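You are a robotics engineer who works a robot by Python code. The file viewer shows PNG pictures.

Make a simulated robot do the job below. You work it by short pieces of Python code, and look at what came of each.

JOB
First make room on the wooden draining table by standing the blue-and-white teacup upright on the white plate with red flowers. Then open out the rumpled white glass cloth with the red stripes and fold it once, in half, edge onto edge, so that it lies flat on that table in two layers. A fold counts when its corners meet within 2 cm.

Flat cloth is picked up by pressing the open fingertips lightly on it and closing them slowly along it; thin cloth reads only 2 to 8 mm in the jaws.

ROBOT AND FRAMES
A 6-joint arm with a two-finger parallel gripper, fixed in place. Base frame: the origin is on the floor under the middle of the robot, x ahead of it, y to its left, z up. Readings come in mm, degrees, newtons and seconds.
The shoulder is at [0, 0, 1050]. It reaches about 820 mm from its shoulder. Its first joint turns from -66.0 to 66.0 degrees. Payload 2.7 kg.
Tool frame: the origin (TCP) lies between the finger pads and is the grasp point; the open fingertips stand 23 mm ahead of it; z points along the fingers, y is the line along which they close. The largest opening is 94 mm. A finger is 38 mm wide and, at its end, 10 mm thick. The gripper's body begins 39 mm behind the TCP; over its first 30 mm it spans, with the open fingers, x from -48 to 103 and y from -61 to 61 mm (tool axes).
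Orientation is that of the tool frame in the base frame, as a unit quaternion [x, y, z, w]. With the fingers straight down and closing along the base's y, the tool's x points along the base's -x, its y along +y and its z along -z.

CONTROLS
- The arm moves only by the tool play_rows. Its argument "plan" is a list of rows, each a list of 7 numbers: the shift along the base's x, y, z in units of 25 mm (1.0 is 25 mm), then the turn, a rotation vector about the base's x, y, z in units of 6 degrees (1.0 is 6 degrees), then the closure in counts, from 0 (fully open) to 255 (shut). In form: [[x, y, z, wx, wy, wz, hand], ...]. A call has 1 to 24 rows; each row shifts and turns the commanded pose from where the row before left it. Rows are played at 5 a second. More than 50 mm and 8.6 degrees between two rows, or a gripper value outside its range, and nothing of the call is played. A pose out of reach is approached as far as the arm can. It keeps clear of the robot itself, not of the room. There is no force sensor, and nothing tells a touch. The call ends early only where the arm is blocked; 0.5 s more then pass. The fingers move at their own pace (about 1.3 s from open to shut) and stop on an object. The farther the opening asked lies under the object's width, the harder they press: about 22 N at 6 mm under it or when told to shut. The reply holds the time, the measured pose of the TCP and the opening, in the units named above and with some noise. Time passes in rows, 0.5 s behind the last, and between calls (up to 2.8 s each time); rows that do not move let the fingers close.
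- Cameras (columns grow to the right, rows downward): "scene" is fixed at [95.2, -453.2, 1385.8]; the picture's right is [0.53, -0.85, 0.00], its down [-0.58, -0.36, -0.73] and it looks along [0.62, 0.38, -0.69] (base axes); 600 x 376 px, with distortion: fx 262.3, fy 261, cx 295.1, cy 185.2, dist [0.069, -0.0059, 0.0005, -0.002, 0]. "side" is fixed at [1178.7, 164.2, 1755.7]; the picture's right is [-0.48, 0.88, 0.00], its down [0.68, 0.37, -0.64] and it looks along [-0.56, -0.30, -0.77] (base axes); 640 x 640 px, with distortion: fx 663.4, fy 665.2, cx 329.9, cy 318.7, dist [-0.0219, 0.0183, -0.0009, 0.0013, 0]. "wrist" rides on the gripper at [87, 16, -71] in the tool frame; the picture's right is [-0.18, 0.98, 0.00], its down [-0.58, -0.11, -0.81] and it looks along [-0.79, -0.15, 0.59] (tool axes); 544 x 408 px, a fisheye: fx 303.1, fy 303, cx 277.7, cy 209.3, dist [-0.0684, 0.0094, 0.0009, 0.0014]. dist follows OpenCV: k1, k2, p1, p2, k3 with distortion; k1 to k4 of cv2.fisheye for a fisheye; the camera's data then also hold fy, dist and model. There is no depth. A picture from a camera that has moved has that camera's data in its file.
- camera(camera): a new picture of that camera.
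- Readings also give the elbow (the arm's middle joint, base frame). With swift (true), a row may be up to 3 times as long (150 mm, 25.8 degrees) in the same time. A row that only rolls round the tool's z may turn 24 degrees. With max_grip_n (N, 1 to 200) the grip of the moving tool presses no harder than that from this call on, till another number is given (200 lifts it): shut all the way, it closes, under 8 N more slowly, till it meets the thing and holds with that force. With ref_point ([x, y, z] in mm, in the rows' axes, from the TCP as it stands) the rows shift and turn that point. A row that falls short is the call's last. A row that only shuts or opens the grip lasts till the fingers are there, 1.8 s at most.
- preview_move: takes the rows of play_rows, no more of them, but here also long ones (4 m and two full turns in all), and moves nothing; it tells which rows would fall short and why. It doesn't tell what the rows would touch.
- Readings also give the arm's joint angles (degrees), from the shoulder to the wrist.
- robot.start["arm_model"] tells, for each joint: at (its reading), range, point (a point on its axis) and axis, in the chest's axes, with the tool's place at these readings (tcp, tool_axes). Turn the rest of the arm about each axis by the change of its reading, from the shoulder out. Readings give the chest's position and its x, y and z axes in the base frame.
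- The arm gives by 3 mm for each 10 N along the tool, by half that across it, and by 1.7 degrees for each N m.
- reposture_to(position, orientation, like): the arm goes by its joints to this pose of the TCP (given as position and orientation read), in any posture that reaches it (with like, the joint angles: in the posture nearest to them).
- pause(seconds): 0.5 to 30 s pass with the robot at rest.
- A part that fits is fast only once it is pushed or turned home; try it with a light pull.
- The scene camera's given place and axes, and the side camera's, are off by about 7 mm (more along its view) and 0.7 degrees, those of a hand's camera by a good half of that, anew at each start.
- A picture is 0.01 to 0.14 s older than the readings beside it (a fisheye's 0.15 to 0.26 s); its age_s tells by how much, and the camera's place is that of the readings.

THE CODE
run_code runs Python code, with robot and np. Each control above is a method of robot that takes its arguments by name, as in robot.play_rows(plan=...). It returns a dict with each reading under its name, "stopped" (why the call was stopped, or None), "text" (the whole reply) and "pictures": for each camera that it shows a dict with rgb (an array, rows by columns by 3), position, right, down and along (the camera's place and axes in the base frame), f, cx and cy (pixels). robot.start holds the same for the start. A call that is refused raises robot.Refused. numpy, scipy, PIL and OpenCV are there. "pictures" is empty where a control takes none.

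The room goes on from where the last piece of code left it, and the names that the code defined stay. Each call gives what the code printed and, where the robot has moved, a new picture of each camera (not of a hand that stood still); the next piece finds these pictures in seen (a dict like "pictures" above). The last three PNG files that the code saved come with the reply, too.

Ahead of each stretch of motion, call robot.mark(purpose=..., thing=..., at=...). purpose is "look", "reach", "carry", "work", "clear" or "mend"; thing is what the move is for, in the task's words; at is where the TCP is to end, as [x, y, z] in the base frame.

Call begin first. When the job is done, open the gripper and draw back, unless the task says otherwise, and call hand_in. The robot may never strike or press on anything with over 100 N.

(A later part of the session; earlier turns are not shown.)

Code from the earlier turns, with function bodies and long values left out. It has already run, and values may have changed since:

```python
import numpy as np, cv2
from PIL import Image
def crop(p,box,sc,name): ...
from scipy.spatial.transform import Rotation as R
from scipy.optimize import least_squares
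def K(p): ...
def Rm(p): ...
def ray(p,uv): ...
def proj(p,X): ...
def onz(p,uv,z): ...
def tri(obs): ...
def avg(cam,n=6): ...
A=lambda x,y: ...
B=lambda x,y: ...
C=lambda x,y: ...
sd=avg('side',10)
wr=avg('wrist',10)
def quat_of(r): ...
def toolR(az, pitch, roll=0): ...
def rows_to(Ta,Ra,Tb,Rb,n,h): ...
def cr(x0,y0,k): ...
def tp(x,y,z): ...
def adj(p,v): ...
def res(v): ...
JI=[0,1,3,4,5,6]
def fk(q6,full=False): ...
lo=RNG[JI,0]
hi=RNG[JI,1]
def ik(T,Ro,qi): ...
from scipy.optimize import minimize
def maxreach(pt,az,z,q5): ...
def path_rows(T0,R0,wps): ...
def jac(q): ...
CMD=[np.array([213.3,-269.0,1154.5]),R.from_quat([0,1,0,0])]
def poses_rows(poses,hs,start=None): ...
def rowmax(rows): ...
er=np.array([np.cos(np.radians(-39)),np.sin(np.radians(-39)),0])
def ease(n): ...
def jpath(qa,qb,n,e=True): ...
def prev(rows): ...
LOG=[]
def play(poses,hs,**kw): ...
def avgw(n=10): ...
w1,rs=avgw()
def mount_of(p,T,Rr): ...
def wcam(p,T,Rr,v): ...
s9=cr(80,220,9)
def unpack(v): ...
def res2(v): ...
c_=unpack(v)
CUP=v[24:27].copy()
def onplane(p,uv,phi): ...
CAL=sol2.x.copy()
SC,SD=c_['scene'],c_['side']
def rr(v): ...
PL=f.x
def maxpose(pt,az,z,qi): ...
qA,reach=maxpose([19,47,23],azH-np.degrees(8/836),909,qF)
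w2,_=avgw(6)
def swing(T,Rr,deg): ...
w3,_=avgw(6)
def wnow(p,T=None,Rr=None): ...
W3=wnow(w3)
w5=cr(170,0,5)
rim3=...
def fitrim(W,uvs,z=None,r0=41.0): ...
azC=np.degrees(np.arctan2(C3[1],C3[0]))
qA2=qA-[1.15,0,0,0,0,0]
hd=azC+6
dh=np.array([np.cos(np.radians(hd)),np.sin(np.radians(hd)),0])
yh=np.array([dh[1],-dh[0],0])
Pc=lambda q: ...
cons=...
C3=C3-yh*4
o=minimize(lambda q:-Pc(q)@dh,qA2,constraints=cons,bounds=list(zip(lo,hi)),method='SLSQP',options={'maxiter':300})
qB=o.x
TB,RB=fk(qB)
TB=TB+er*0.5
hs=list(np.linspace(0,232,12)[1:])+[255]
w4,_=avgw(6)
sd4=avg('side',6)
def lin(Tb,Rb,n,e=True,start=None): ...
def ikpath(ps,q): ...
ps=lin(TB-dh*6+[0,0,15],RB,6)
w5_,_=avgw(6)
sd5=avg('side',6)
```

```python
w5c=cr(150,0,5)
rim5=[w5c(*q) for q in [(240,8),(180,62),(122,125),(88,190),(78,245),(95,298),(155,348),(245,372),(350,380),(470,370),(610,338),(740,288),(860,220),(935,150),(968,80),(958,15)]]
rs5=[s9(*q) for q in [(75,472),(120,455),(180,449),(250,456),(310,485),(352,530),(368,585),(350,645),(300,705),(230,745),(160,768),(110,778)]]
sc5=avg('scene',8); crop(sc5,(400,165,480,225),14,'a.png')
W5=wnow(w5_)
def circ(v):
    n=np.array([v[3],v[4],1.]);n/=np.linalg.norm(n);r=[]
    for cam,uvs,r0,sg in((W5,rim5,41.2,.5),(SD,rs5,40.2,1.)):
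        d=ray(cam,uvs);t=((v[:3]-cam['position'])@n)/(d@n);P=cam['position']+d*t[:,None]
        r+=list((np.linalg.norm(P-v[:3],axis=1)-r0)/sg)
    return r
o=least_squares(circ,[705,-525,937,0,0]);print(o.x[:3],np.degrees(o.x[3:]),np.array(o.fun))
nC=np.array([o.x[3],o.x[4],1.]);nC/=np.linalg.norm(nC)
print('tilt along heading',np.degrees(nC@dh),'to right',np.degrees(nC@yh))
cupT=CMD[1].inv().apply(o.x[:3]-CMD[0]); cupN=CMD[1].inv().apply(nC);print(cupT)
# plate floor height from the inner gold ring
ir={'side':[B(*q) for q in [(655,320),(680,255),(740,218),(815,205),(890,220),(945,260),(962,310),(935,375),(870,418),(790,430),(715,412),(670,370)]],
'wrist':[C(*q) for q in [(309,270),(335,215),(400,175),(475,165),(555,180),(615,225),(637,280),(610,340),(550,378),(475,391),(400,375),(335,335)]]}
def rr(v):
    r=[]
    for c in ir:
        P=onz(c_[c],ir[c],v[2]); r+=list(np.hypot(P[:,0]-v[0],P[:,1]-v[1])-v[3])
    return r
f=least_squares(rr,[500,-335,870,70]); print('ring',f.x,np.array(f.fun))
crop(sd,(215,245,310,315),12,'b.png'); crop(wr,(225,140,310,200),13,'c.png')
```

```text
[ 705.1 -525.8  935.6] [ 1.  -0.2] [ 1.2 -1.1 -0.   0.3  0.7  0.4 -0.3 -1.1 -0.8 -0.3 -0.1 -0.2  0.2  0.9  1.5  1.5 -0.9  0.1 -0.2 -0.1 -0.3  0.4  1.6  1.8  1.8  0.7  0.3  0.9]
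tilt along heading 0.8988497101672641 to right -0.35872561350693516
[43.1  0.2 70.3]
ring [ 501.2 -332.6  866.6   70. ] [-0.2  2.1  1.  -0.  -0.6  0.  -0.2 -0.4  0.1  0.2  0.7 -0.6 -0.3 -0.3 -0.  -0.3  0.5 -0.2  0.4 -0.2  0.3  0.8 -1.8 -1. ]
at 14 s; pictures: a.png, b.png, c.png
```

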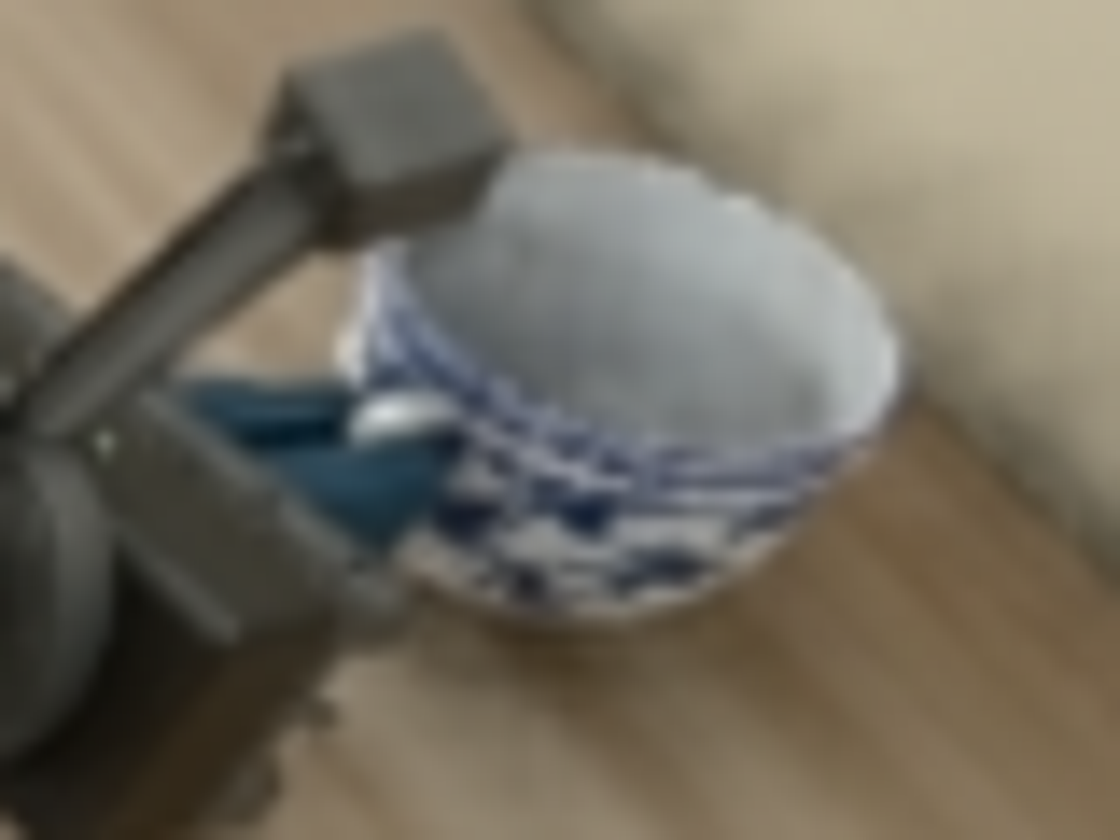

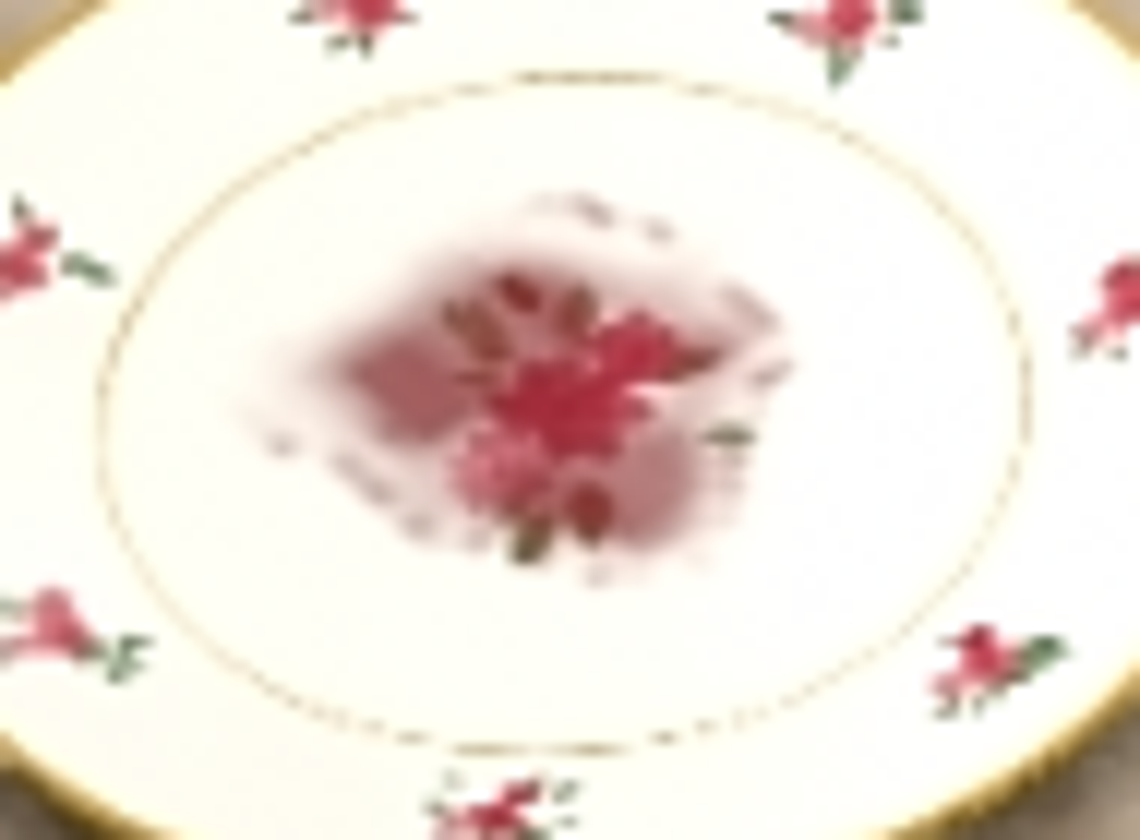

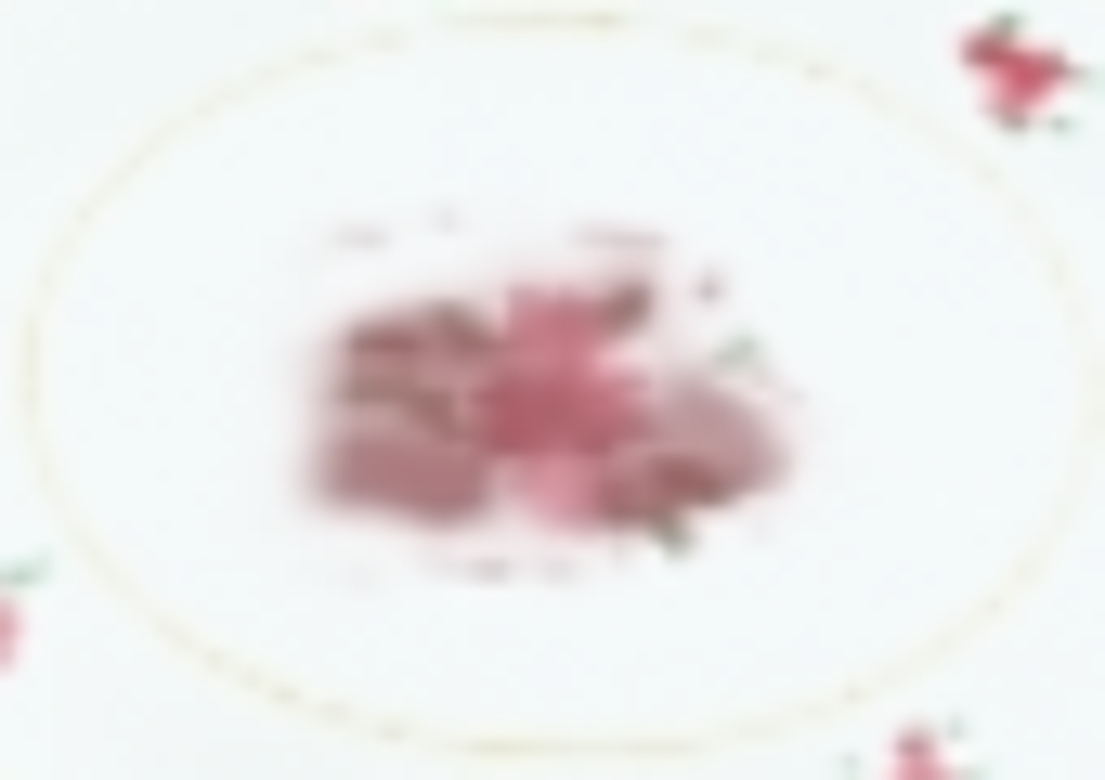

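```python
e1=np.array([812.6-261.4,229.9+319.8,0]);e1/=np.linalg.norm(e1);e2=np.array([e1[1],-e1[0],0]);O=np.array([261.4,-319.8,0])
def uv2b(u,v,z=855.): return O+e1*u+e2*v+np.array([0,0,z])
def b2uv(P): P=np.array(P,float);return np.stack([(P-O)@e1,(P-O)@e2,P[...,2]],-1)
def ortho(cam,u0,u1,v0,v1,z,res=1.,interp=cv2.INTER_CUBIC):
    # picture as the robot sees the table: v (away) is up, u (leftwards) grows to the left
    us=np.arange(u1,u0,-res);vs=np.arange(v1,v0,-res);U,V=np.meshgrid(us,vs)
    X=O+U[...,None]*e1+V[...,None]*e2+[0,0,z]
    p=proj(cam,X.reshape(-1,3)).reshape(*U.shape,2).astype(np.float32)
    return cv2.remap(cam['rgb'],p[...,0],p[...,1],interp)
def ncc(a,b,s1=1.5,s2=10):
    f=lambda x:(lambda g:cv2.GaussianBlur(g,(0,0),s1)-cv2.GaussianBlur(g,(0,0),s2))(x.astype(np.float32).mean(2))
    a,b=f(a)[5:-5,5:-5],f(b)[5:-5,5:-5];a-=a.mean();b-=b.mean();return float((a*b).sum()/np.sqrt((a*a).sum()*(b*b).sum()))
WR0=c_['wrist'];W1=c_['w1']
for nm_,ca_,cb_,box in(('sd-sc front',SD,SC,(280,560,10,100)),('sd-sc back',SD,SC,(60,560,330,400)),('sd-w0',SD,WR0,(20,280,5,55)),('sd-w0 b',SD,WR0,(60,240,310,400)),('sd-w1',SD,W1,(120,175,335,410)),('sc-w1',SC,W1,(120,175,335,410))):
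    zs=np.arange(845,868,1.);sc_=[ncc(ortho(ca_,*box,z),ortho(cb_,*box,z)) for z in zs];print(nm_,zs[np.argmax(sc_)],round(max(sc_),2))
for nm_,ca_,cb_ in(('sd-w0',SD,WR0),('sd-sc',SD,SC),('sc-w0',SC,WR0)):
    zs=np.arange(855,875,.5);sc_=[ncc(ortho(ca_,115,205,135,225,z),ortho(cb_,115,205,135,225,z)) for z in zs];print('plate',nm_,zs[np.argmax(sc_)],round(max(sc_),2))
```

```text
sd-sc front 856.0 0.97
sd-sc back 858.0 0.95
sd-w0 859.0 0.61
sd-w0 b 858.0 0.95
sd-w1 865.0 0.79
sc-w1 854.0 0.77
plate sd-w0 865.5 0.95
plate sd-sc 865.5 0.96
plate sc-w0 866.0 0.99
at 14 s; pictures: none, as the robot has not moved
```

```python
from scipy.interpolate import PchipInterpolator
ZT=857.
Rc0=CMD[1];Tc0=CMD[0].copy();cup0=Tc0+Rc0.apply(cupT)
goal=np.array([501.,-333.,cup0[2]-15+8.2]);yawf=22.
n=22;ps=[]
tt=np.arange(1,n+1)/n
sx=PchipInterpolator([0,.08,.3,.55,.74,.84,1],[0,.02,.3,.74,.975,1,1])(tt)
zz=PchipInterpolator([0,.25,.55,.75,.88,1],[cup0[2],cup0[2]+24,cup0[2]+24,goal[2]+14,goal[2]+3.5,goal[2]])(tt)
sy=PchipInterpolator([0,.08,.3,.55,.76,1],[0,.07,.48,.86,1,1])(tt)
for a,z,b in zip(sx,zz,sy):
    c=cup0+(goal-cup0)*a;c[2]=z;Rr=R.from_euler('z',yawf*b,degrees=True)*Rc0
    ps.append((c-Rr.apply(cupT),Rr))
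qn=np.array(LOG[-1]['joint angles'])[JI]
for (t,r),(q,e,d) in zip(ps,ikpath(ps,qn)):
    c=t+r.apply(cupT);bx=t+r.apply([-48,0,-46])
    print(t,q,round(e,1),round(d,2),'foot z',round(c[2]-64.8,1),'r',round(np.hypot(*(c-goal)[:2])),'box',round(bx[2]),round(np.hypot(*(bx-goal)[:2])))
rows=poses_rows(ps,255);print(rowmax(rows),prev(rows))
```

```text
[ 634.1 -483.8  923.7] [  35.8   82.6   32.9  -38.8   -8.5 -143.3] 0.0 -0.53 foot z 877.2 r 279 box 893 146
[ 629.9 -481.8  929.7] [  36.1   79.7   37.6  -38.4  -10.7 -144.3] 0.0 -0.75 foot z 883.2 r 274 box 899 143
[ 621.3 -476.6  934.9] [  36.5   75.6   44.8  -37.   -14.2 -146.8] 0.0 -1.17 foot z 888.4 r 263 box 904 135
[ 608.5 -468.2  938.9] [  37.1   71.    53.3  -36.1  -18.7 -149.1] 0.0 -1.76 foot z 892.3 r 248 box 908 122
[ 593.4 -457.7  941.1] [  37.7   66.8   61.6  -36.2  -23.2 -150.7] 0.0 -2.38 foot z 894.5 r 228 box 910 108
[ 577.6 -446.4  941.4] [  38.4   63.3   68.9  -36.7  -27.5 -152.1] 0.0 -2.94 foot z 894.8 r 208 box 911 94
[ 562.6 -435.4  941.4] [  39.    60.3   75.2  -37.2  -31.1 -153.4] 0.0 -3.38 foot z 894.8 r 189 box 911 83
[ 545.9 -422.7  941.4] [  39.5   57.3   81.6  -37.6  -34.8 -154.9] 0.0 -3.76 foot z 894.8 r 167 box 911 72
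[ 527.9 -408.6  941.4] [  40.1   54.3   88.   -38.1  -38.4 -156.5] 0.0 -4.05 foot z 894.8 r 143 box 911 66
[ 509.6 -394.1  941.4] [  40.7   51.4   94.1  -38.7  -41.8 -158.1] 0.0 -4.24 foot z 894.8 r 119 box 911 67
[ 492.2 -380.   941.4] [  41.3   48.9   99.7  -39.2  -44.8 -159.6] 0.0 -4.32 foot z 894.8 r 95 box 911 74
[ 476.9 -367.4  941.4] [  41.7   46.8  104.3  -39.6  -47.3 -161.1] 0.0 -4.32 foot z 894.8 r 75 box 911 85
[ 462.7 -355.5  940.1] [  42.1   45.1  108.5  -39.8  -49.6 -162.5] 0.0 -4.28 foot z 893.5 r 56 box 909 97
[ 448.4 -343.5  936.4] [  42.5   43.9  112.5  -39.8  -52.  -164.3] 0.0 -4.21 foot z 889.9 r 36 box 906 111
[ 436.2 -333.1  931.5] [  42.8   43.2  115.7  -39.9  -54.3 -165.9] 0.0 -4.12 foot z 885.0 r 20 box 901 123
[ 428.  -326.2  926.7] [  43.1   43.1  117.7  -39.8  -55.9 -167.1] 0.0 -4.06 foot z 880.1 r 9 box 896 132
[ 424.3 -322.8  922.6] [  43.1   43.3  118.6  -39.5  -56.7 -167.9] 0.0 -4.03 foot z 876.0 r 4 box 892 136
[ 422.  -320.6  918.4] [  43.1   43.7  119.1  -39.1  -57.4 -168.6] 0.0 -4.01 foot z 871.8 r 0 box 888 139
[ 421.6 -320.3  914.9] [  43.    44.2  119.   -38.9  -57.8 -169. ] 0.0 -4.02 foot z 868.4 r 0 box 884 139
[ 421.6 -320.3  912.9] [  43.    44.6  118.9  -38.8  -58.  -169.1] 0.0 -4.03 foot z 866.3 r 0 box 882 139
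[ 421.6 -320.3  911.3] [  43.    44.8  118.8  -38.7  -58.1 -169.3] 0.0 -4.04 foot z 864.8 r 0 box 881 139
[ 421.6 -320.3  910.6] [  43.    45.   118.8  -38.7  -58.2 -169.3] 0.0 -4.04 foot z 864.0 r 0 box 880 139
(np.float64(23.34063148813844), np.float64(2.1085361973358387)) every row is in reach
at 14 s; pictures: scene, wrist, side
```

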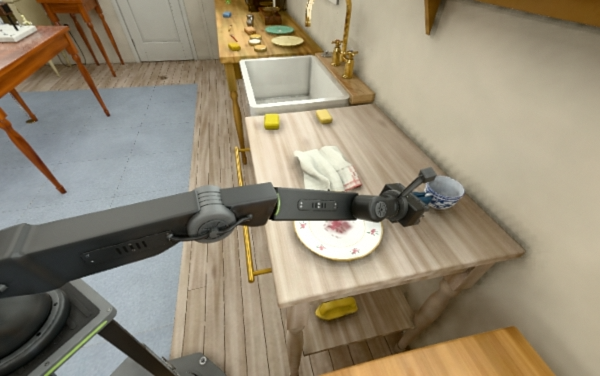

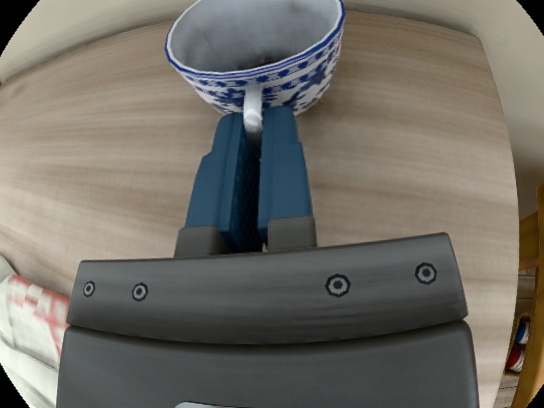

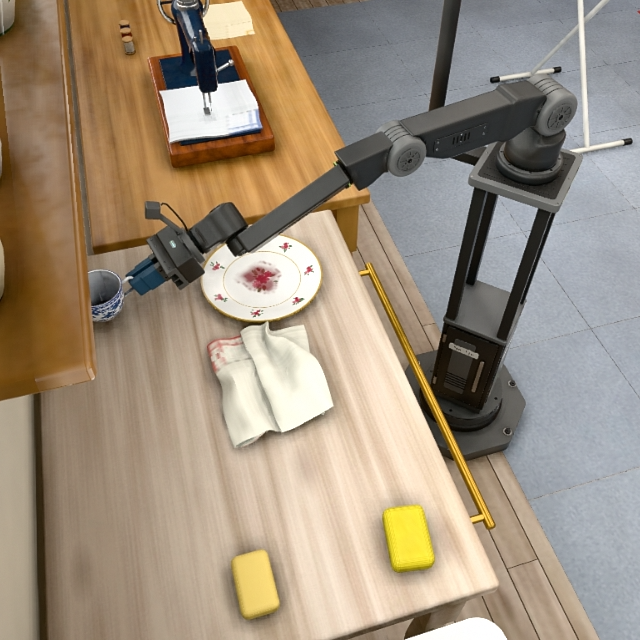

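```python
yawf=28.;ps=[]
for a,z,b in zip(sx,zz,sy):
    c=cup0+(goal-cup0)*a;c[2]=z;Rr=R.from_euler('z',yawf*b,degrees=True)*Rc0
    ps.append((c-Rr.apply(cupT),Rr))
print(ikpath(ps,qn)[-1]);t_=prev(poses_rows(ps,255));print(t_)
if t_.startswith('every'):
    robot.mark(purpose='carry',thing="blue-and-white teacup",at=[float(x) for x in ps[-1][0]])
    r=play(ps,255)
    w6_,_=avgw(6); sd6=avg('side',6); sc6=avg('scene',6)
    crop(w6_,(150,0,425,210),5,'a.png')
    crop(sd6,(190,190,370,335),7,'b.png')
    crop(sc6,(260,165,400,275),8,'c.png')
```

```text
(array([  46.8,   46.3,  116. ,  -49.9,  -59.1, -165.8]), np.float64(1.973301432457638e-13), np.float64(-4.290931525627194))
every row is in reach
t 18.5 pos [420.3, -328.3, 909.5] err [-0.4  0.4 -1.1] [0.2 0.1 0.3] w 5.6 q [46.8, 46.4, 0.0, 115.9, -50.2, -59.2, -165.5] stopped None
at 19 s; pictures: scene, wrist, side, a.png, b.png, c.png
```

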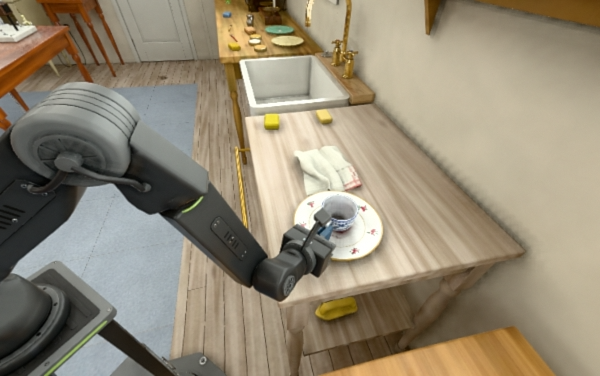

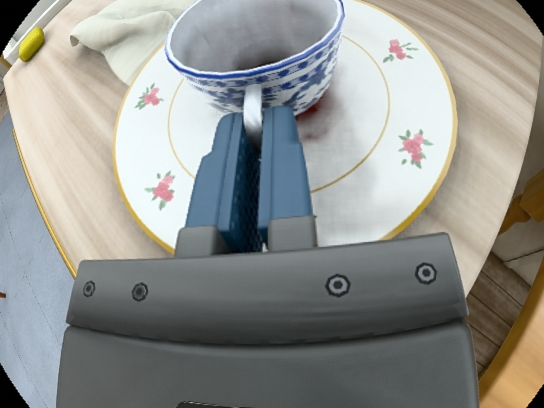

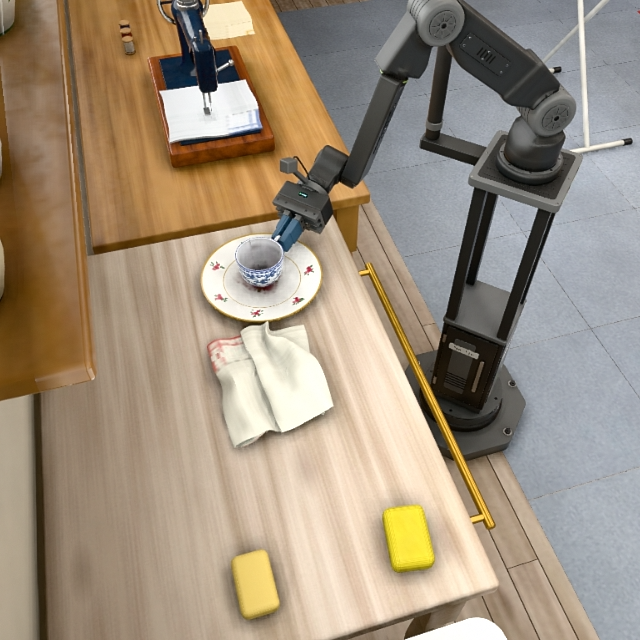

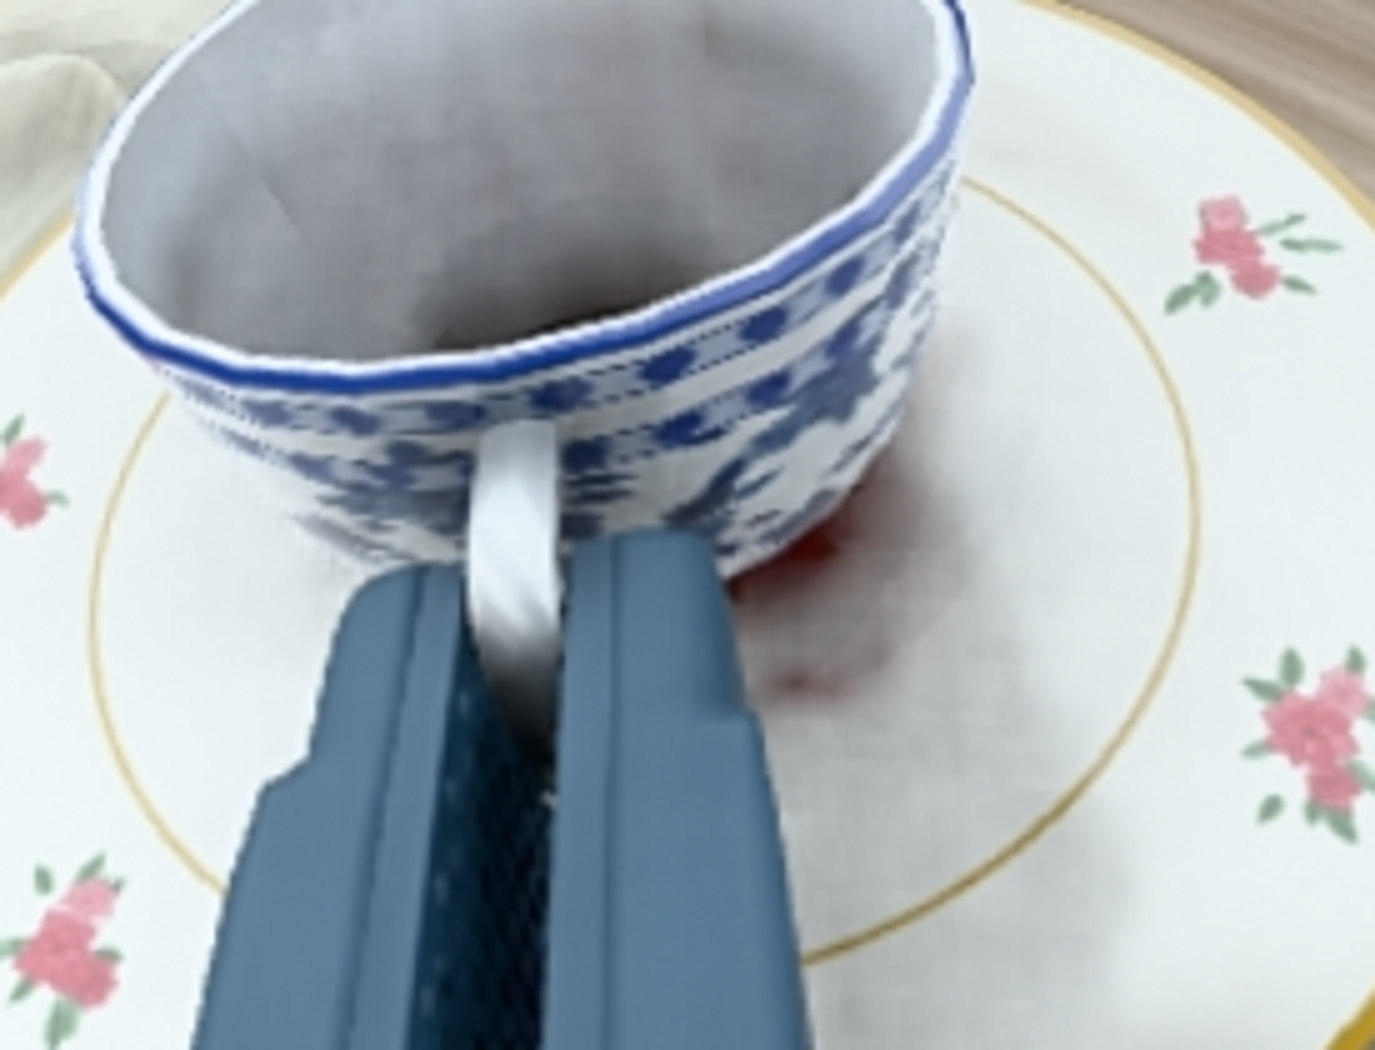

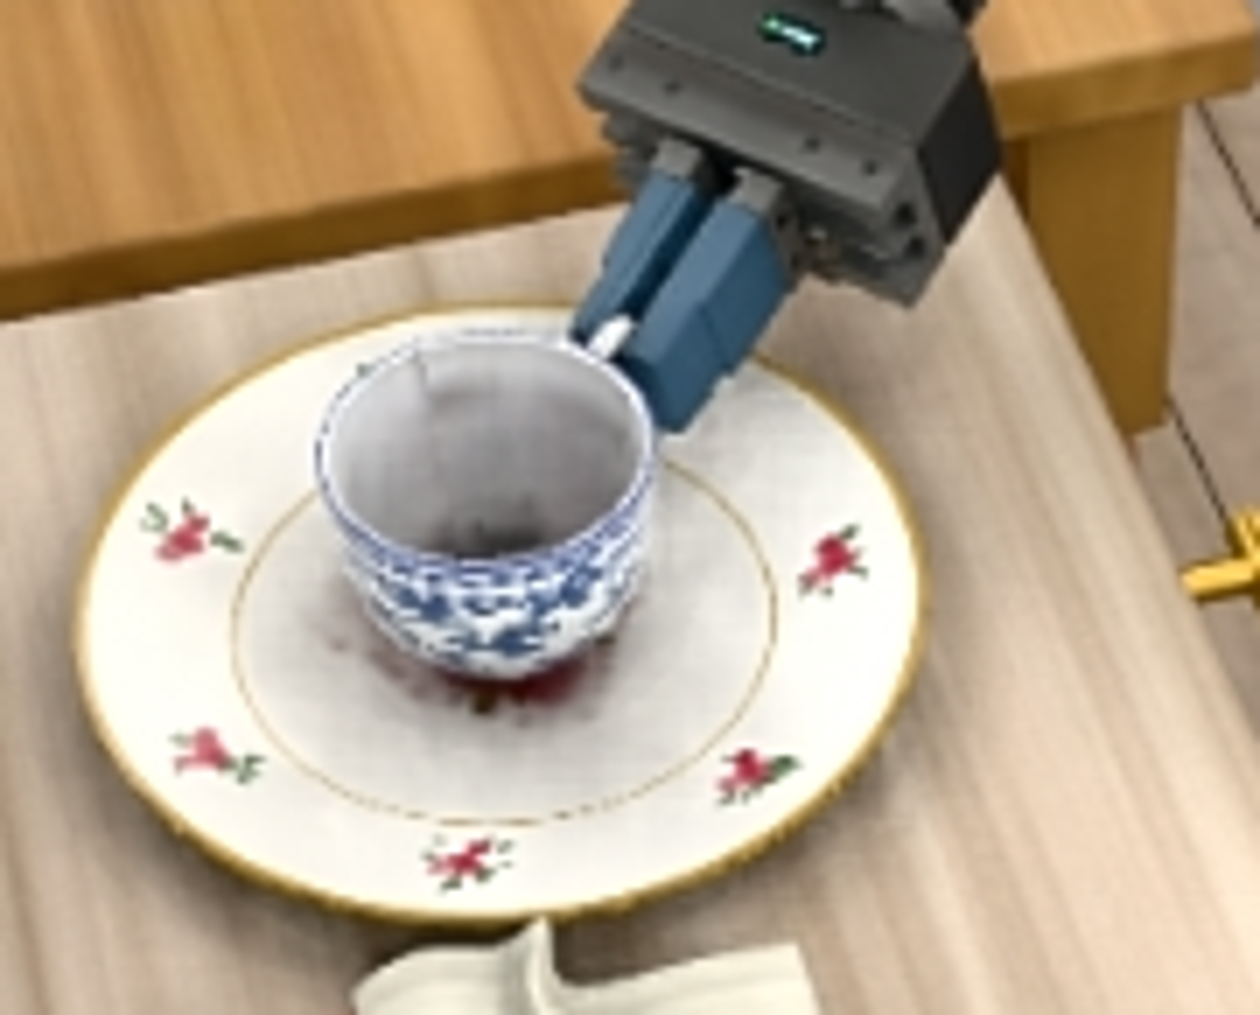

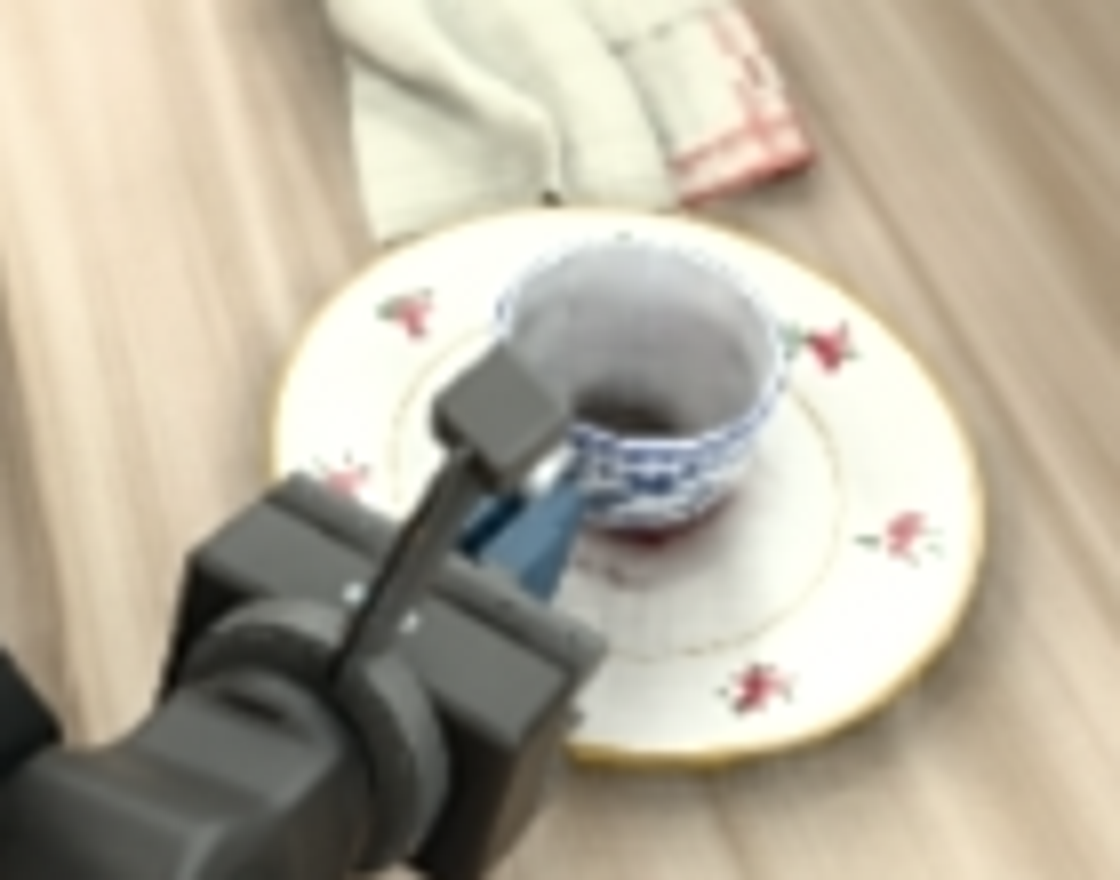

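```python
sdA=avg('side',24); scA=avg('scene',24)
def withimg(c,p): q=dict(c);q['rgb']=p['rgb'];return q
def enh(p,box,k,name,lo_=120,hi_=255):
    a=p['rgb'].astype(float);a=np.clip((a-lo_)/(hi_-lo_),0,1)**1.6*255
    crop({'rgb':a.astype(np.uint8)},box,k,name)
enh(sdA,(195,310,345,460),8,'a.png',60)
enh(scA,(285,138,370,200),14,'b.png',60)
def grid(img,u0,u1,v0,v1,res,step=50):
    img=img.copy()
    for u in np.arange(np.ceil(u0/step)*step,u1,step):
        x=int((u1-u)/res);cv2.line(img,(x,0),(x,12),(0,0,255),1);cv2.putText(img,'%d'%u,(x+2,24),0,.45,(0,0,255),1)
        for v_ in np.arange(np.ceil(v0/step)*step,v1,step): cv2.drawMarker(img,(x,int((v1-v_)/res)),(0,0,255),0,7,1)
    for v_ in np.arange(np.ceil(v0/step)*step,v1,step):
        y=int((v1-v_)/res);cv2.putText(img,'%d'%v_,(2,y-3),0,.45,(0,0,255),1)
    return img
bx=(240,540,80,350)
ims=[grid(ortho(c,*bx,864,.5),*bx,.5) for c in(withimg(SD,sdA),withimg(SC,scA))]
Image.fromarray(np.hstack(ims)).save('c.png')
```

```text
at 19 s; pictures: a.png, b.png, c.png
```

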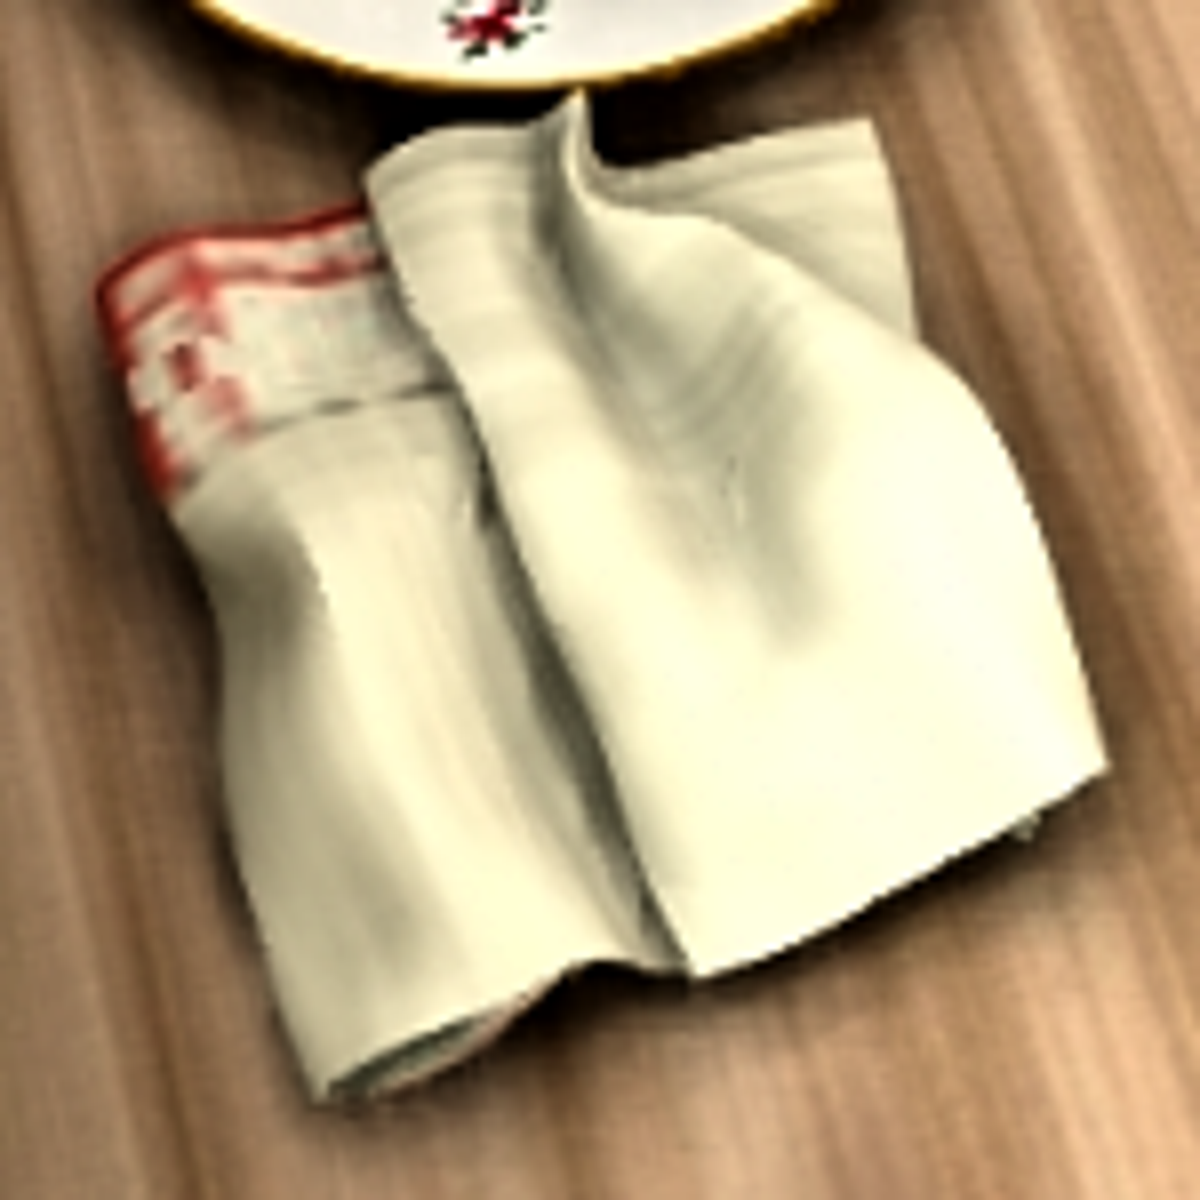

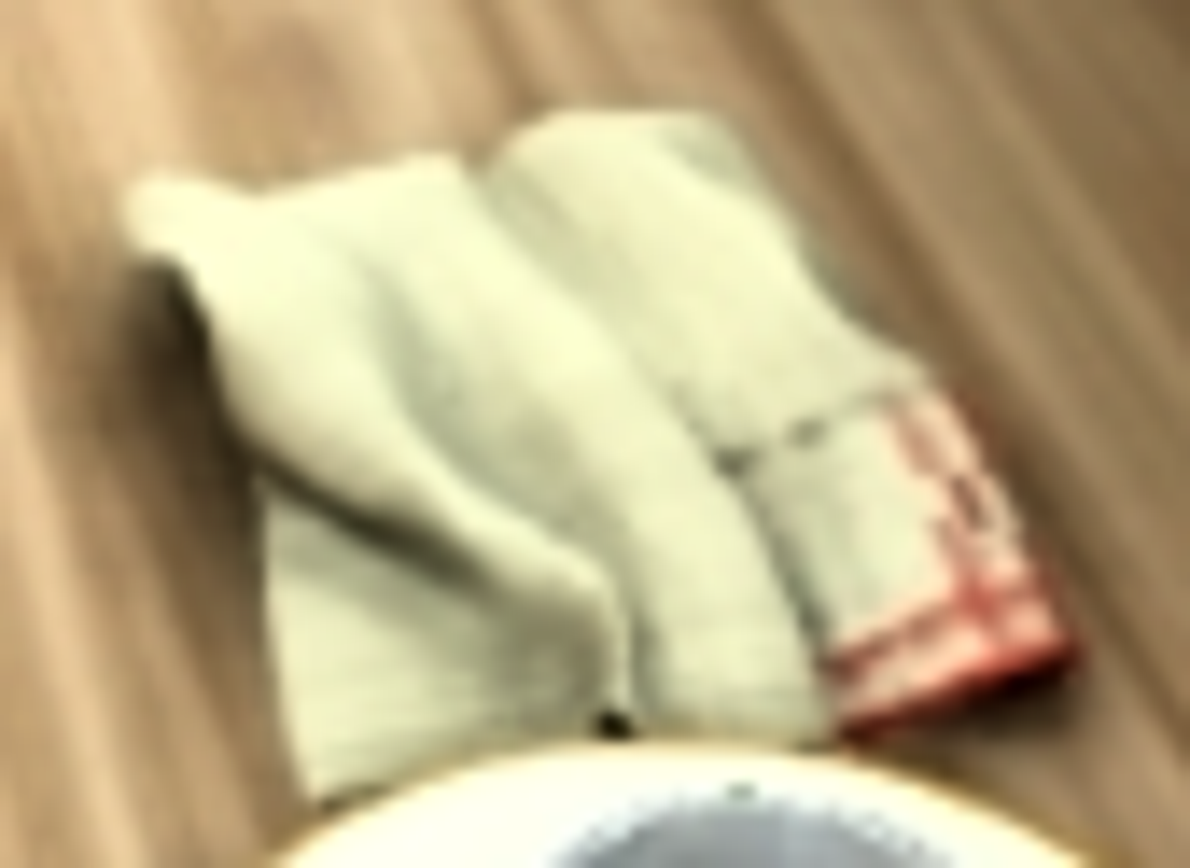

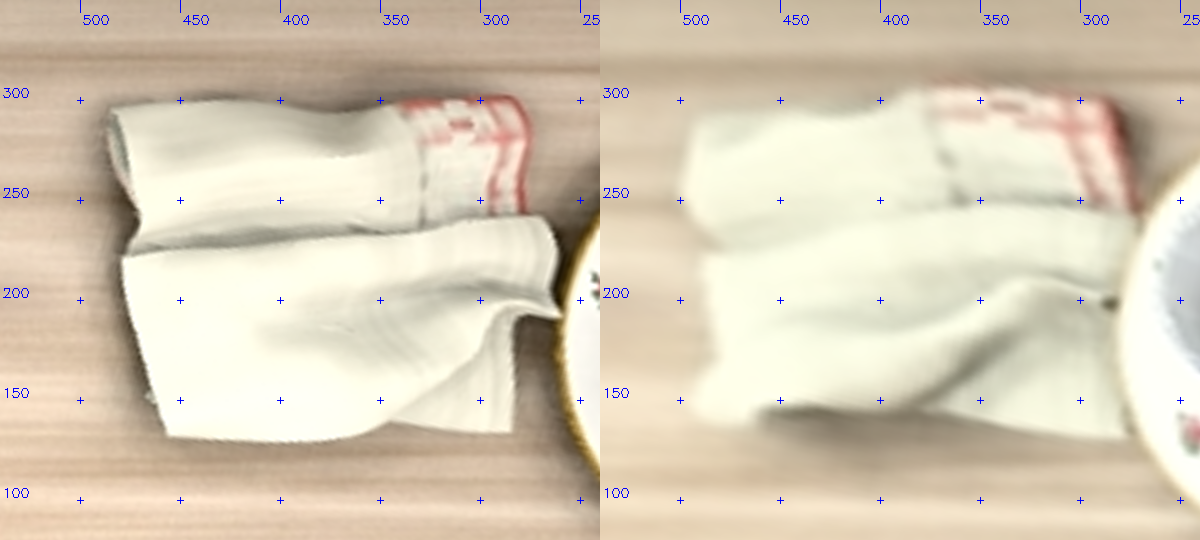

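```python
def cr_(p,box,k):
    im=Image.fromarray(p['rgb']).crop(box);return np.array(im.resize((int(im.width*k),int(im.height*k)),Image.BICUBIC))
Image.fromarray(np.hstack([cr_(w,(0,190,90,408),4.5) for w in(w1,w2,w5_)])).save('a.png')
crop(w6_,(40,0,220,110),7,'b.png')
enh(wr,(275,170,405,255),9,'c.png',60)
```

```text
at 19 s; pictures: a.png, b.png, c.png
```

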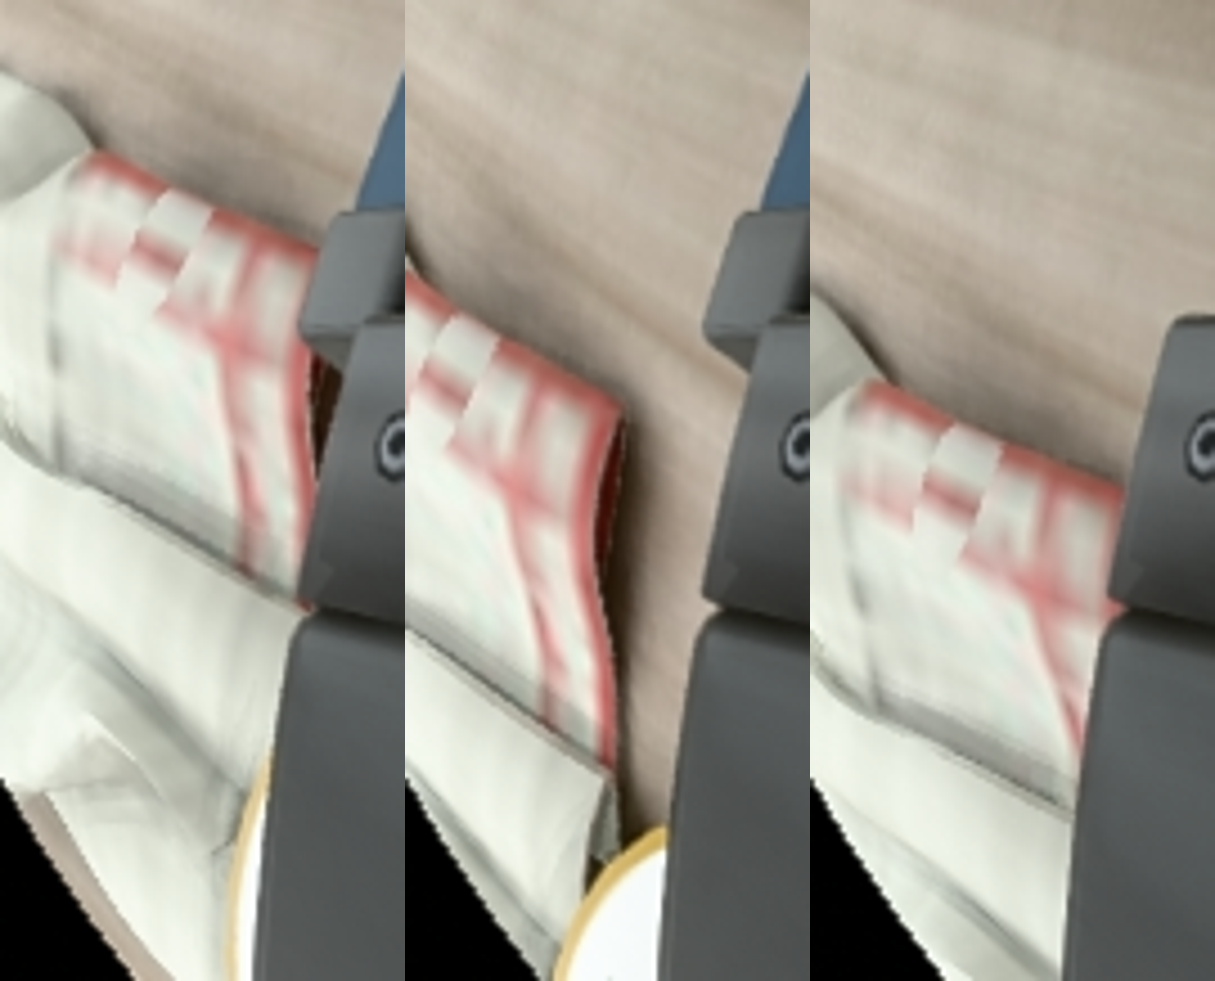

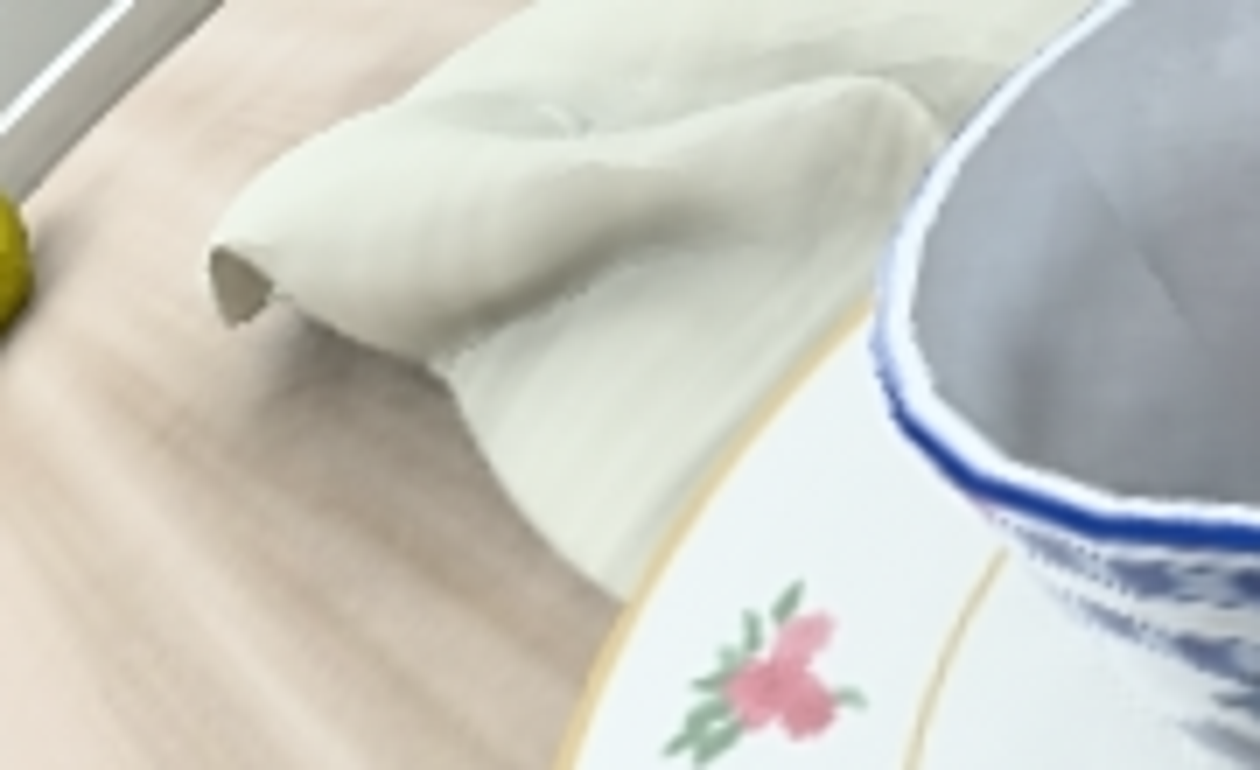

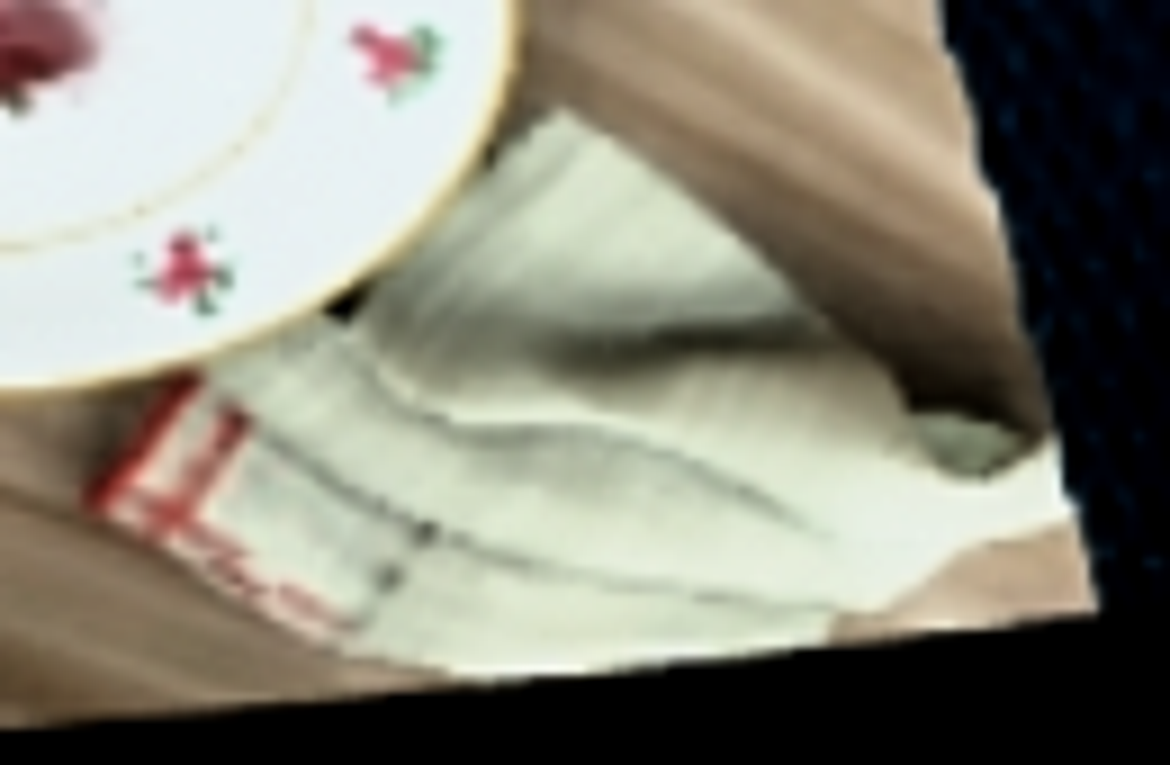

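```python
EZ=np.array([0,0,1.])
def toolUV(xang,tilt=0.,tang=None):
    # xang: heading of the tool's x in the table frame (0 = +u, 90 = +v); fingers lean by tilt toward tang (default xang)
    d=lambda a:e1*np.cos(np.radians(a))+e2*np.sin(np.radians(a))
    x=d(xang);z=-EZ;y=np.cross(z,x);Rr=R.from_matrix(np.c_[x,y,z])
    t=d(xang if tang is None else tang)
    return R.from_rotvec(np.cross(-EZ,t)*np.radians(tilt))*Rr
def qnow(): return np.array(LOG[-1]['joint angles'])[JI]
HULL=np.array([[x,y,z] for x in(-19,19) for y in(-57,57) for z in(23,)]+[[x,y,z] for x in(-28,28) for y in(-63,63) for z in(-39,-85)]+[[-48,y,z] for y in(-15,15) for z in(-46,-80)]+[[x,y,z] for x in(75,108) for y in(-3,35) for z in(-55,-95)],float)
CUPP=np.array([501.,-333.,931.])
def clear(t,r):
    P=t+r.apply(HULL);d=np.hypot(*(P-CUPP)[:,:2].T)
    return round(P[:,2].min()-ZT,1),round(np.hypot(np.maximum(d-43,0),np.maximum(P[:,2]-931,0)).min())
qH,e=ik(uv2b(375,60,1030),toolUV(-90),np.array([20,20,80,0,80,30.]));print(qH,e)
Tc,Rc=CMD[0].copy(),CMD[1];hdv=Rc.apply([0,0,1.]);hdv[2]=0;hdv/=np.linalg.norm(hdv)
qc,_=ik(Tc,Rc,qnow())
qb,e=ik(Tc-hdv*20+[0,0,30],R.from_rotvec(np.cross(EZ,hdv)*np.radians(6))*Rc,qc);print(qc,qb,e)
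for a in np.linspace(0,1,13):
    q=qb+(qH-qb)*a;t,r=fk(q);print(q,b2uv(t),round(np.linalg.det(jac(q)),2),clear(t,r))
```

```text
[ 4.9 48.1 54.3  0.  77.7 40.2] 1.334884287656816e-12
[  46.8   46.3  116.   -49.9  -59.1 -165.8] [  48.7   38.1  120.2  -56.4  -51.5 -160.2] 1.5621590220882701e-13
[  48.7   38.1  120.2  -56.4  -51.5 -160.2] [ 93.1 104.  940.6] -3.77 (np.float64(56.7), 51)
[  45.1   38.9  114.7  -51.7  -40.7 -143.5] [ 98.6 133.8 938.1] -3.48 (np.float64(42.6), 23)
[  41.4   39.8  109.2  -47.   -30.  -126.8] [106.8 158.9 939.2] -2.92 (np.float64(34.5), 2)
[  37.8   40.6  103.7  -42.3  -19.2 -110.1] [118.4 178.5 942.8] -2.12 (np.float64(31.6), 14)
[ 34.1  41.4  98.2 -37.6  -8.4 -93.4] [133.9 191.9 948.2] -1.11 (np.float64(33.5), 7)
[ 30.5  42.3  92.7 -32.9   2.3 -76.7] [153.6 198.7 954.7] 0.02 (np.float64(39.9), 0)
[ 26.8  43.1  87.2 -28.2  13.1 -60. ] [177.5 198.7 961.8] 1.21 (np.float64(50.4), 0)
[ 23.2  43.9  81.7 -23.5  23.8 -43.3] [205.3 191.8 969.6] 2.36 (np.float64(60.6), 0)
[ 19.5  44.8  76.2 -18.8  34.6 -26.6] [236.7 178.1 978.1] 3.4 (np.float64(73.0), 50)
[ 15.9  45.6  70.7 -14.1  45.4  -9.9] [270.7 157.6 987.8] 4.23 (np.float64(89.4), 49)
[12.2 46.4 65.2 -9.4 56.1  6.8] [306.1 130.7 999.3] 4.8 (np.float64(108.7), 69)
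[ 8.5 47.3 59.7 -4.7 66.9 23.5] [ 341.4   97.9 1013.2] 5.08 (np.float64(129.3), 115)
[ 4.9 48.1 54.3  0.  77.7 40.2] [ 375.   60. 1030.] 5.06 (np.float64(150.0), 162)
at 19 s; pictures: none, as the robot has not moved
```

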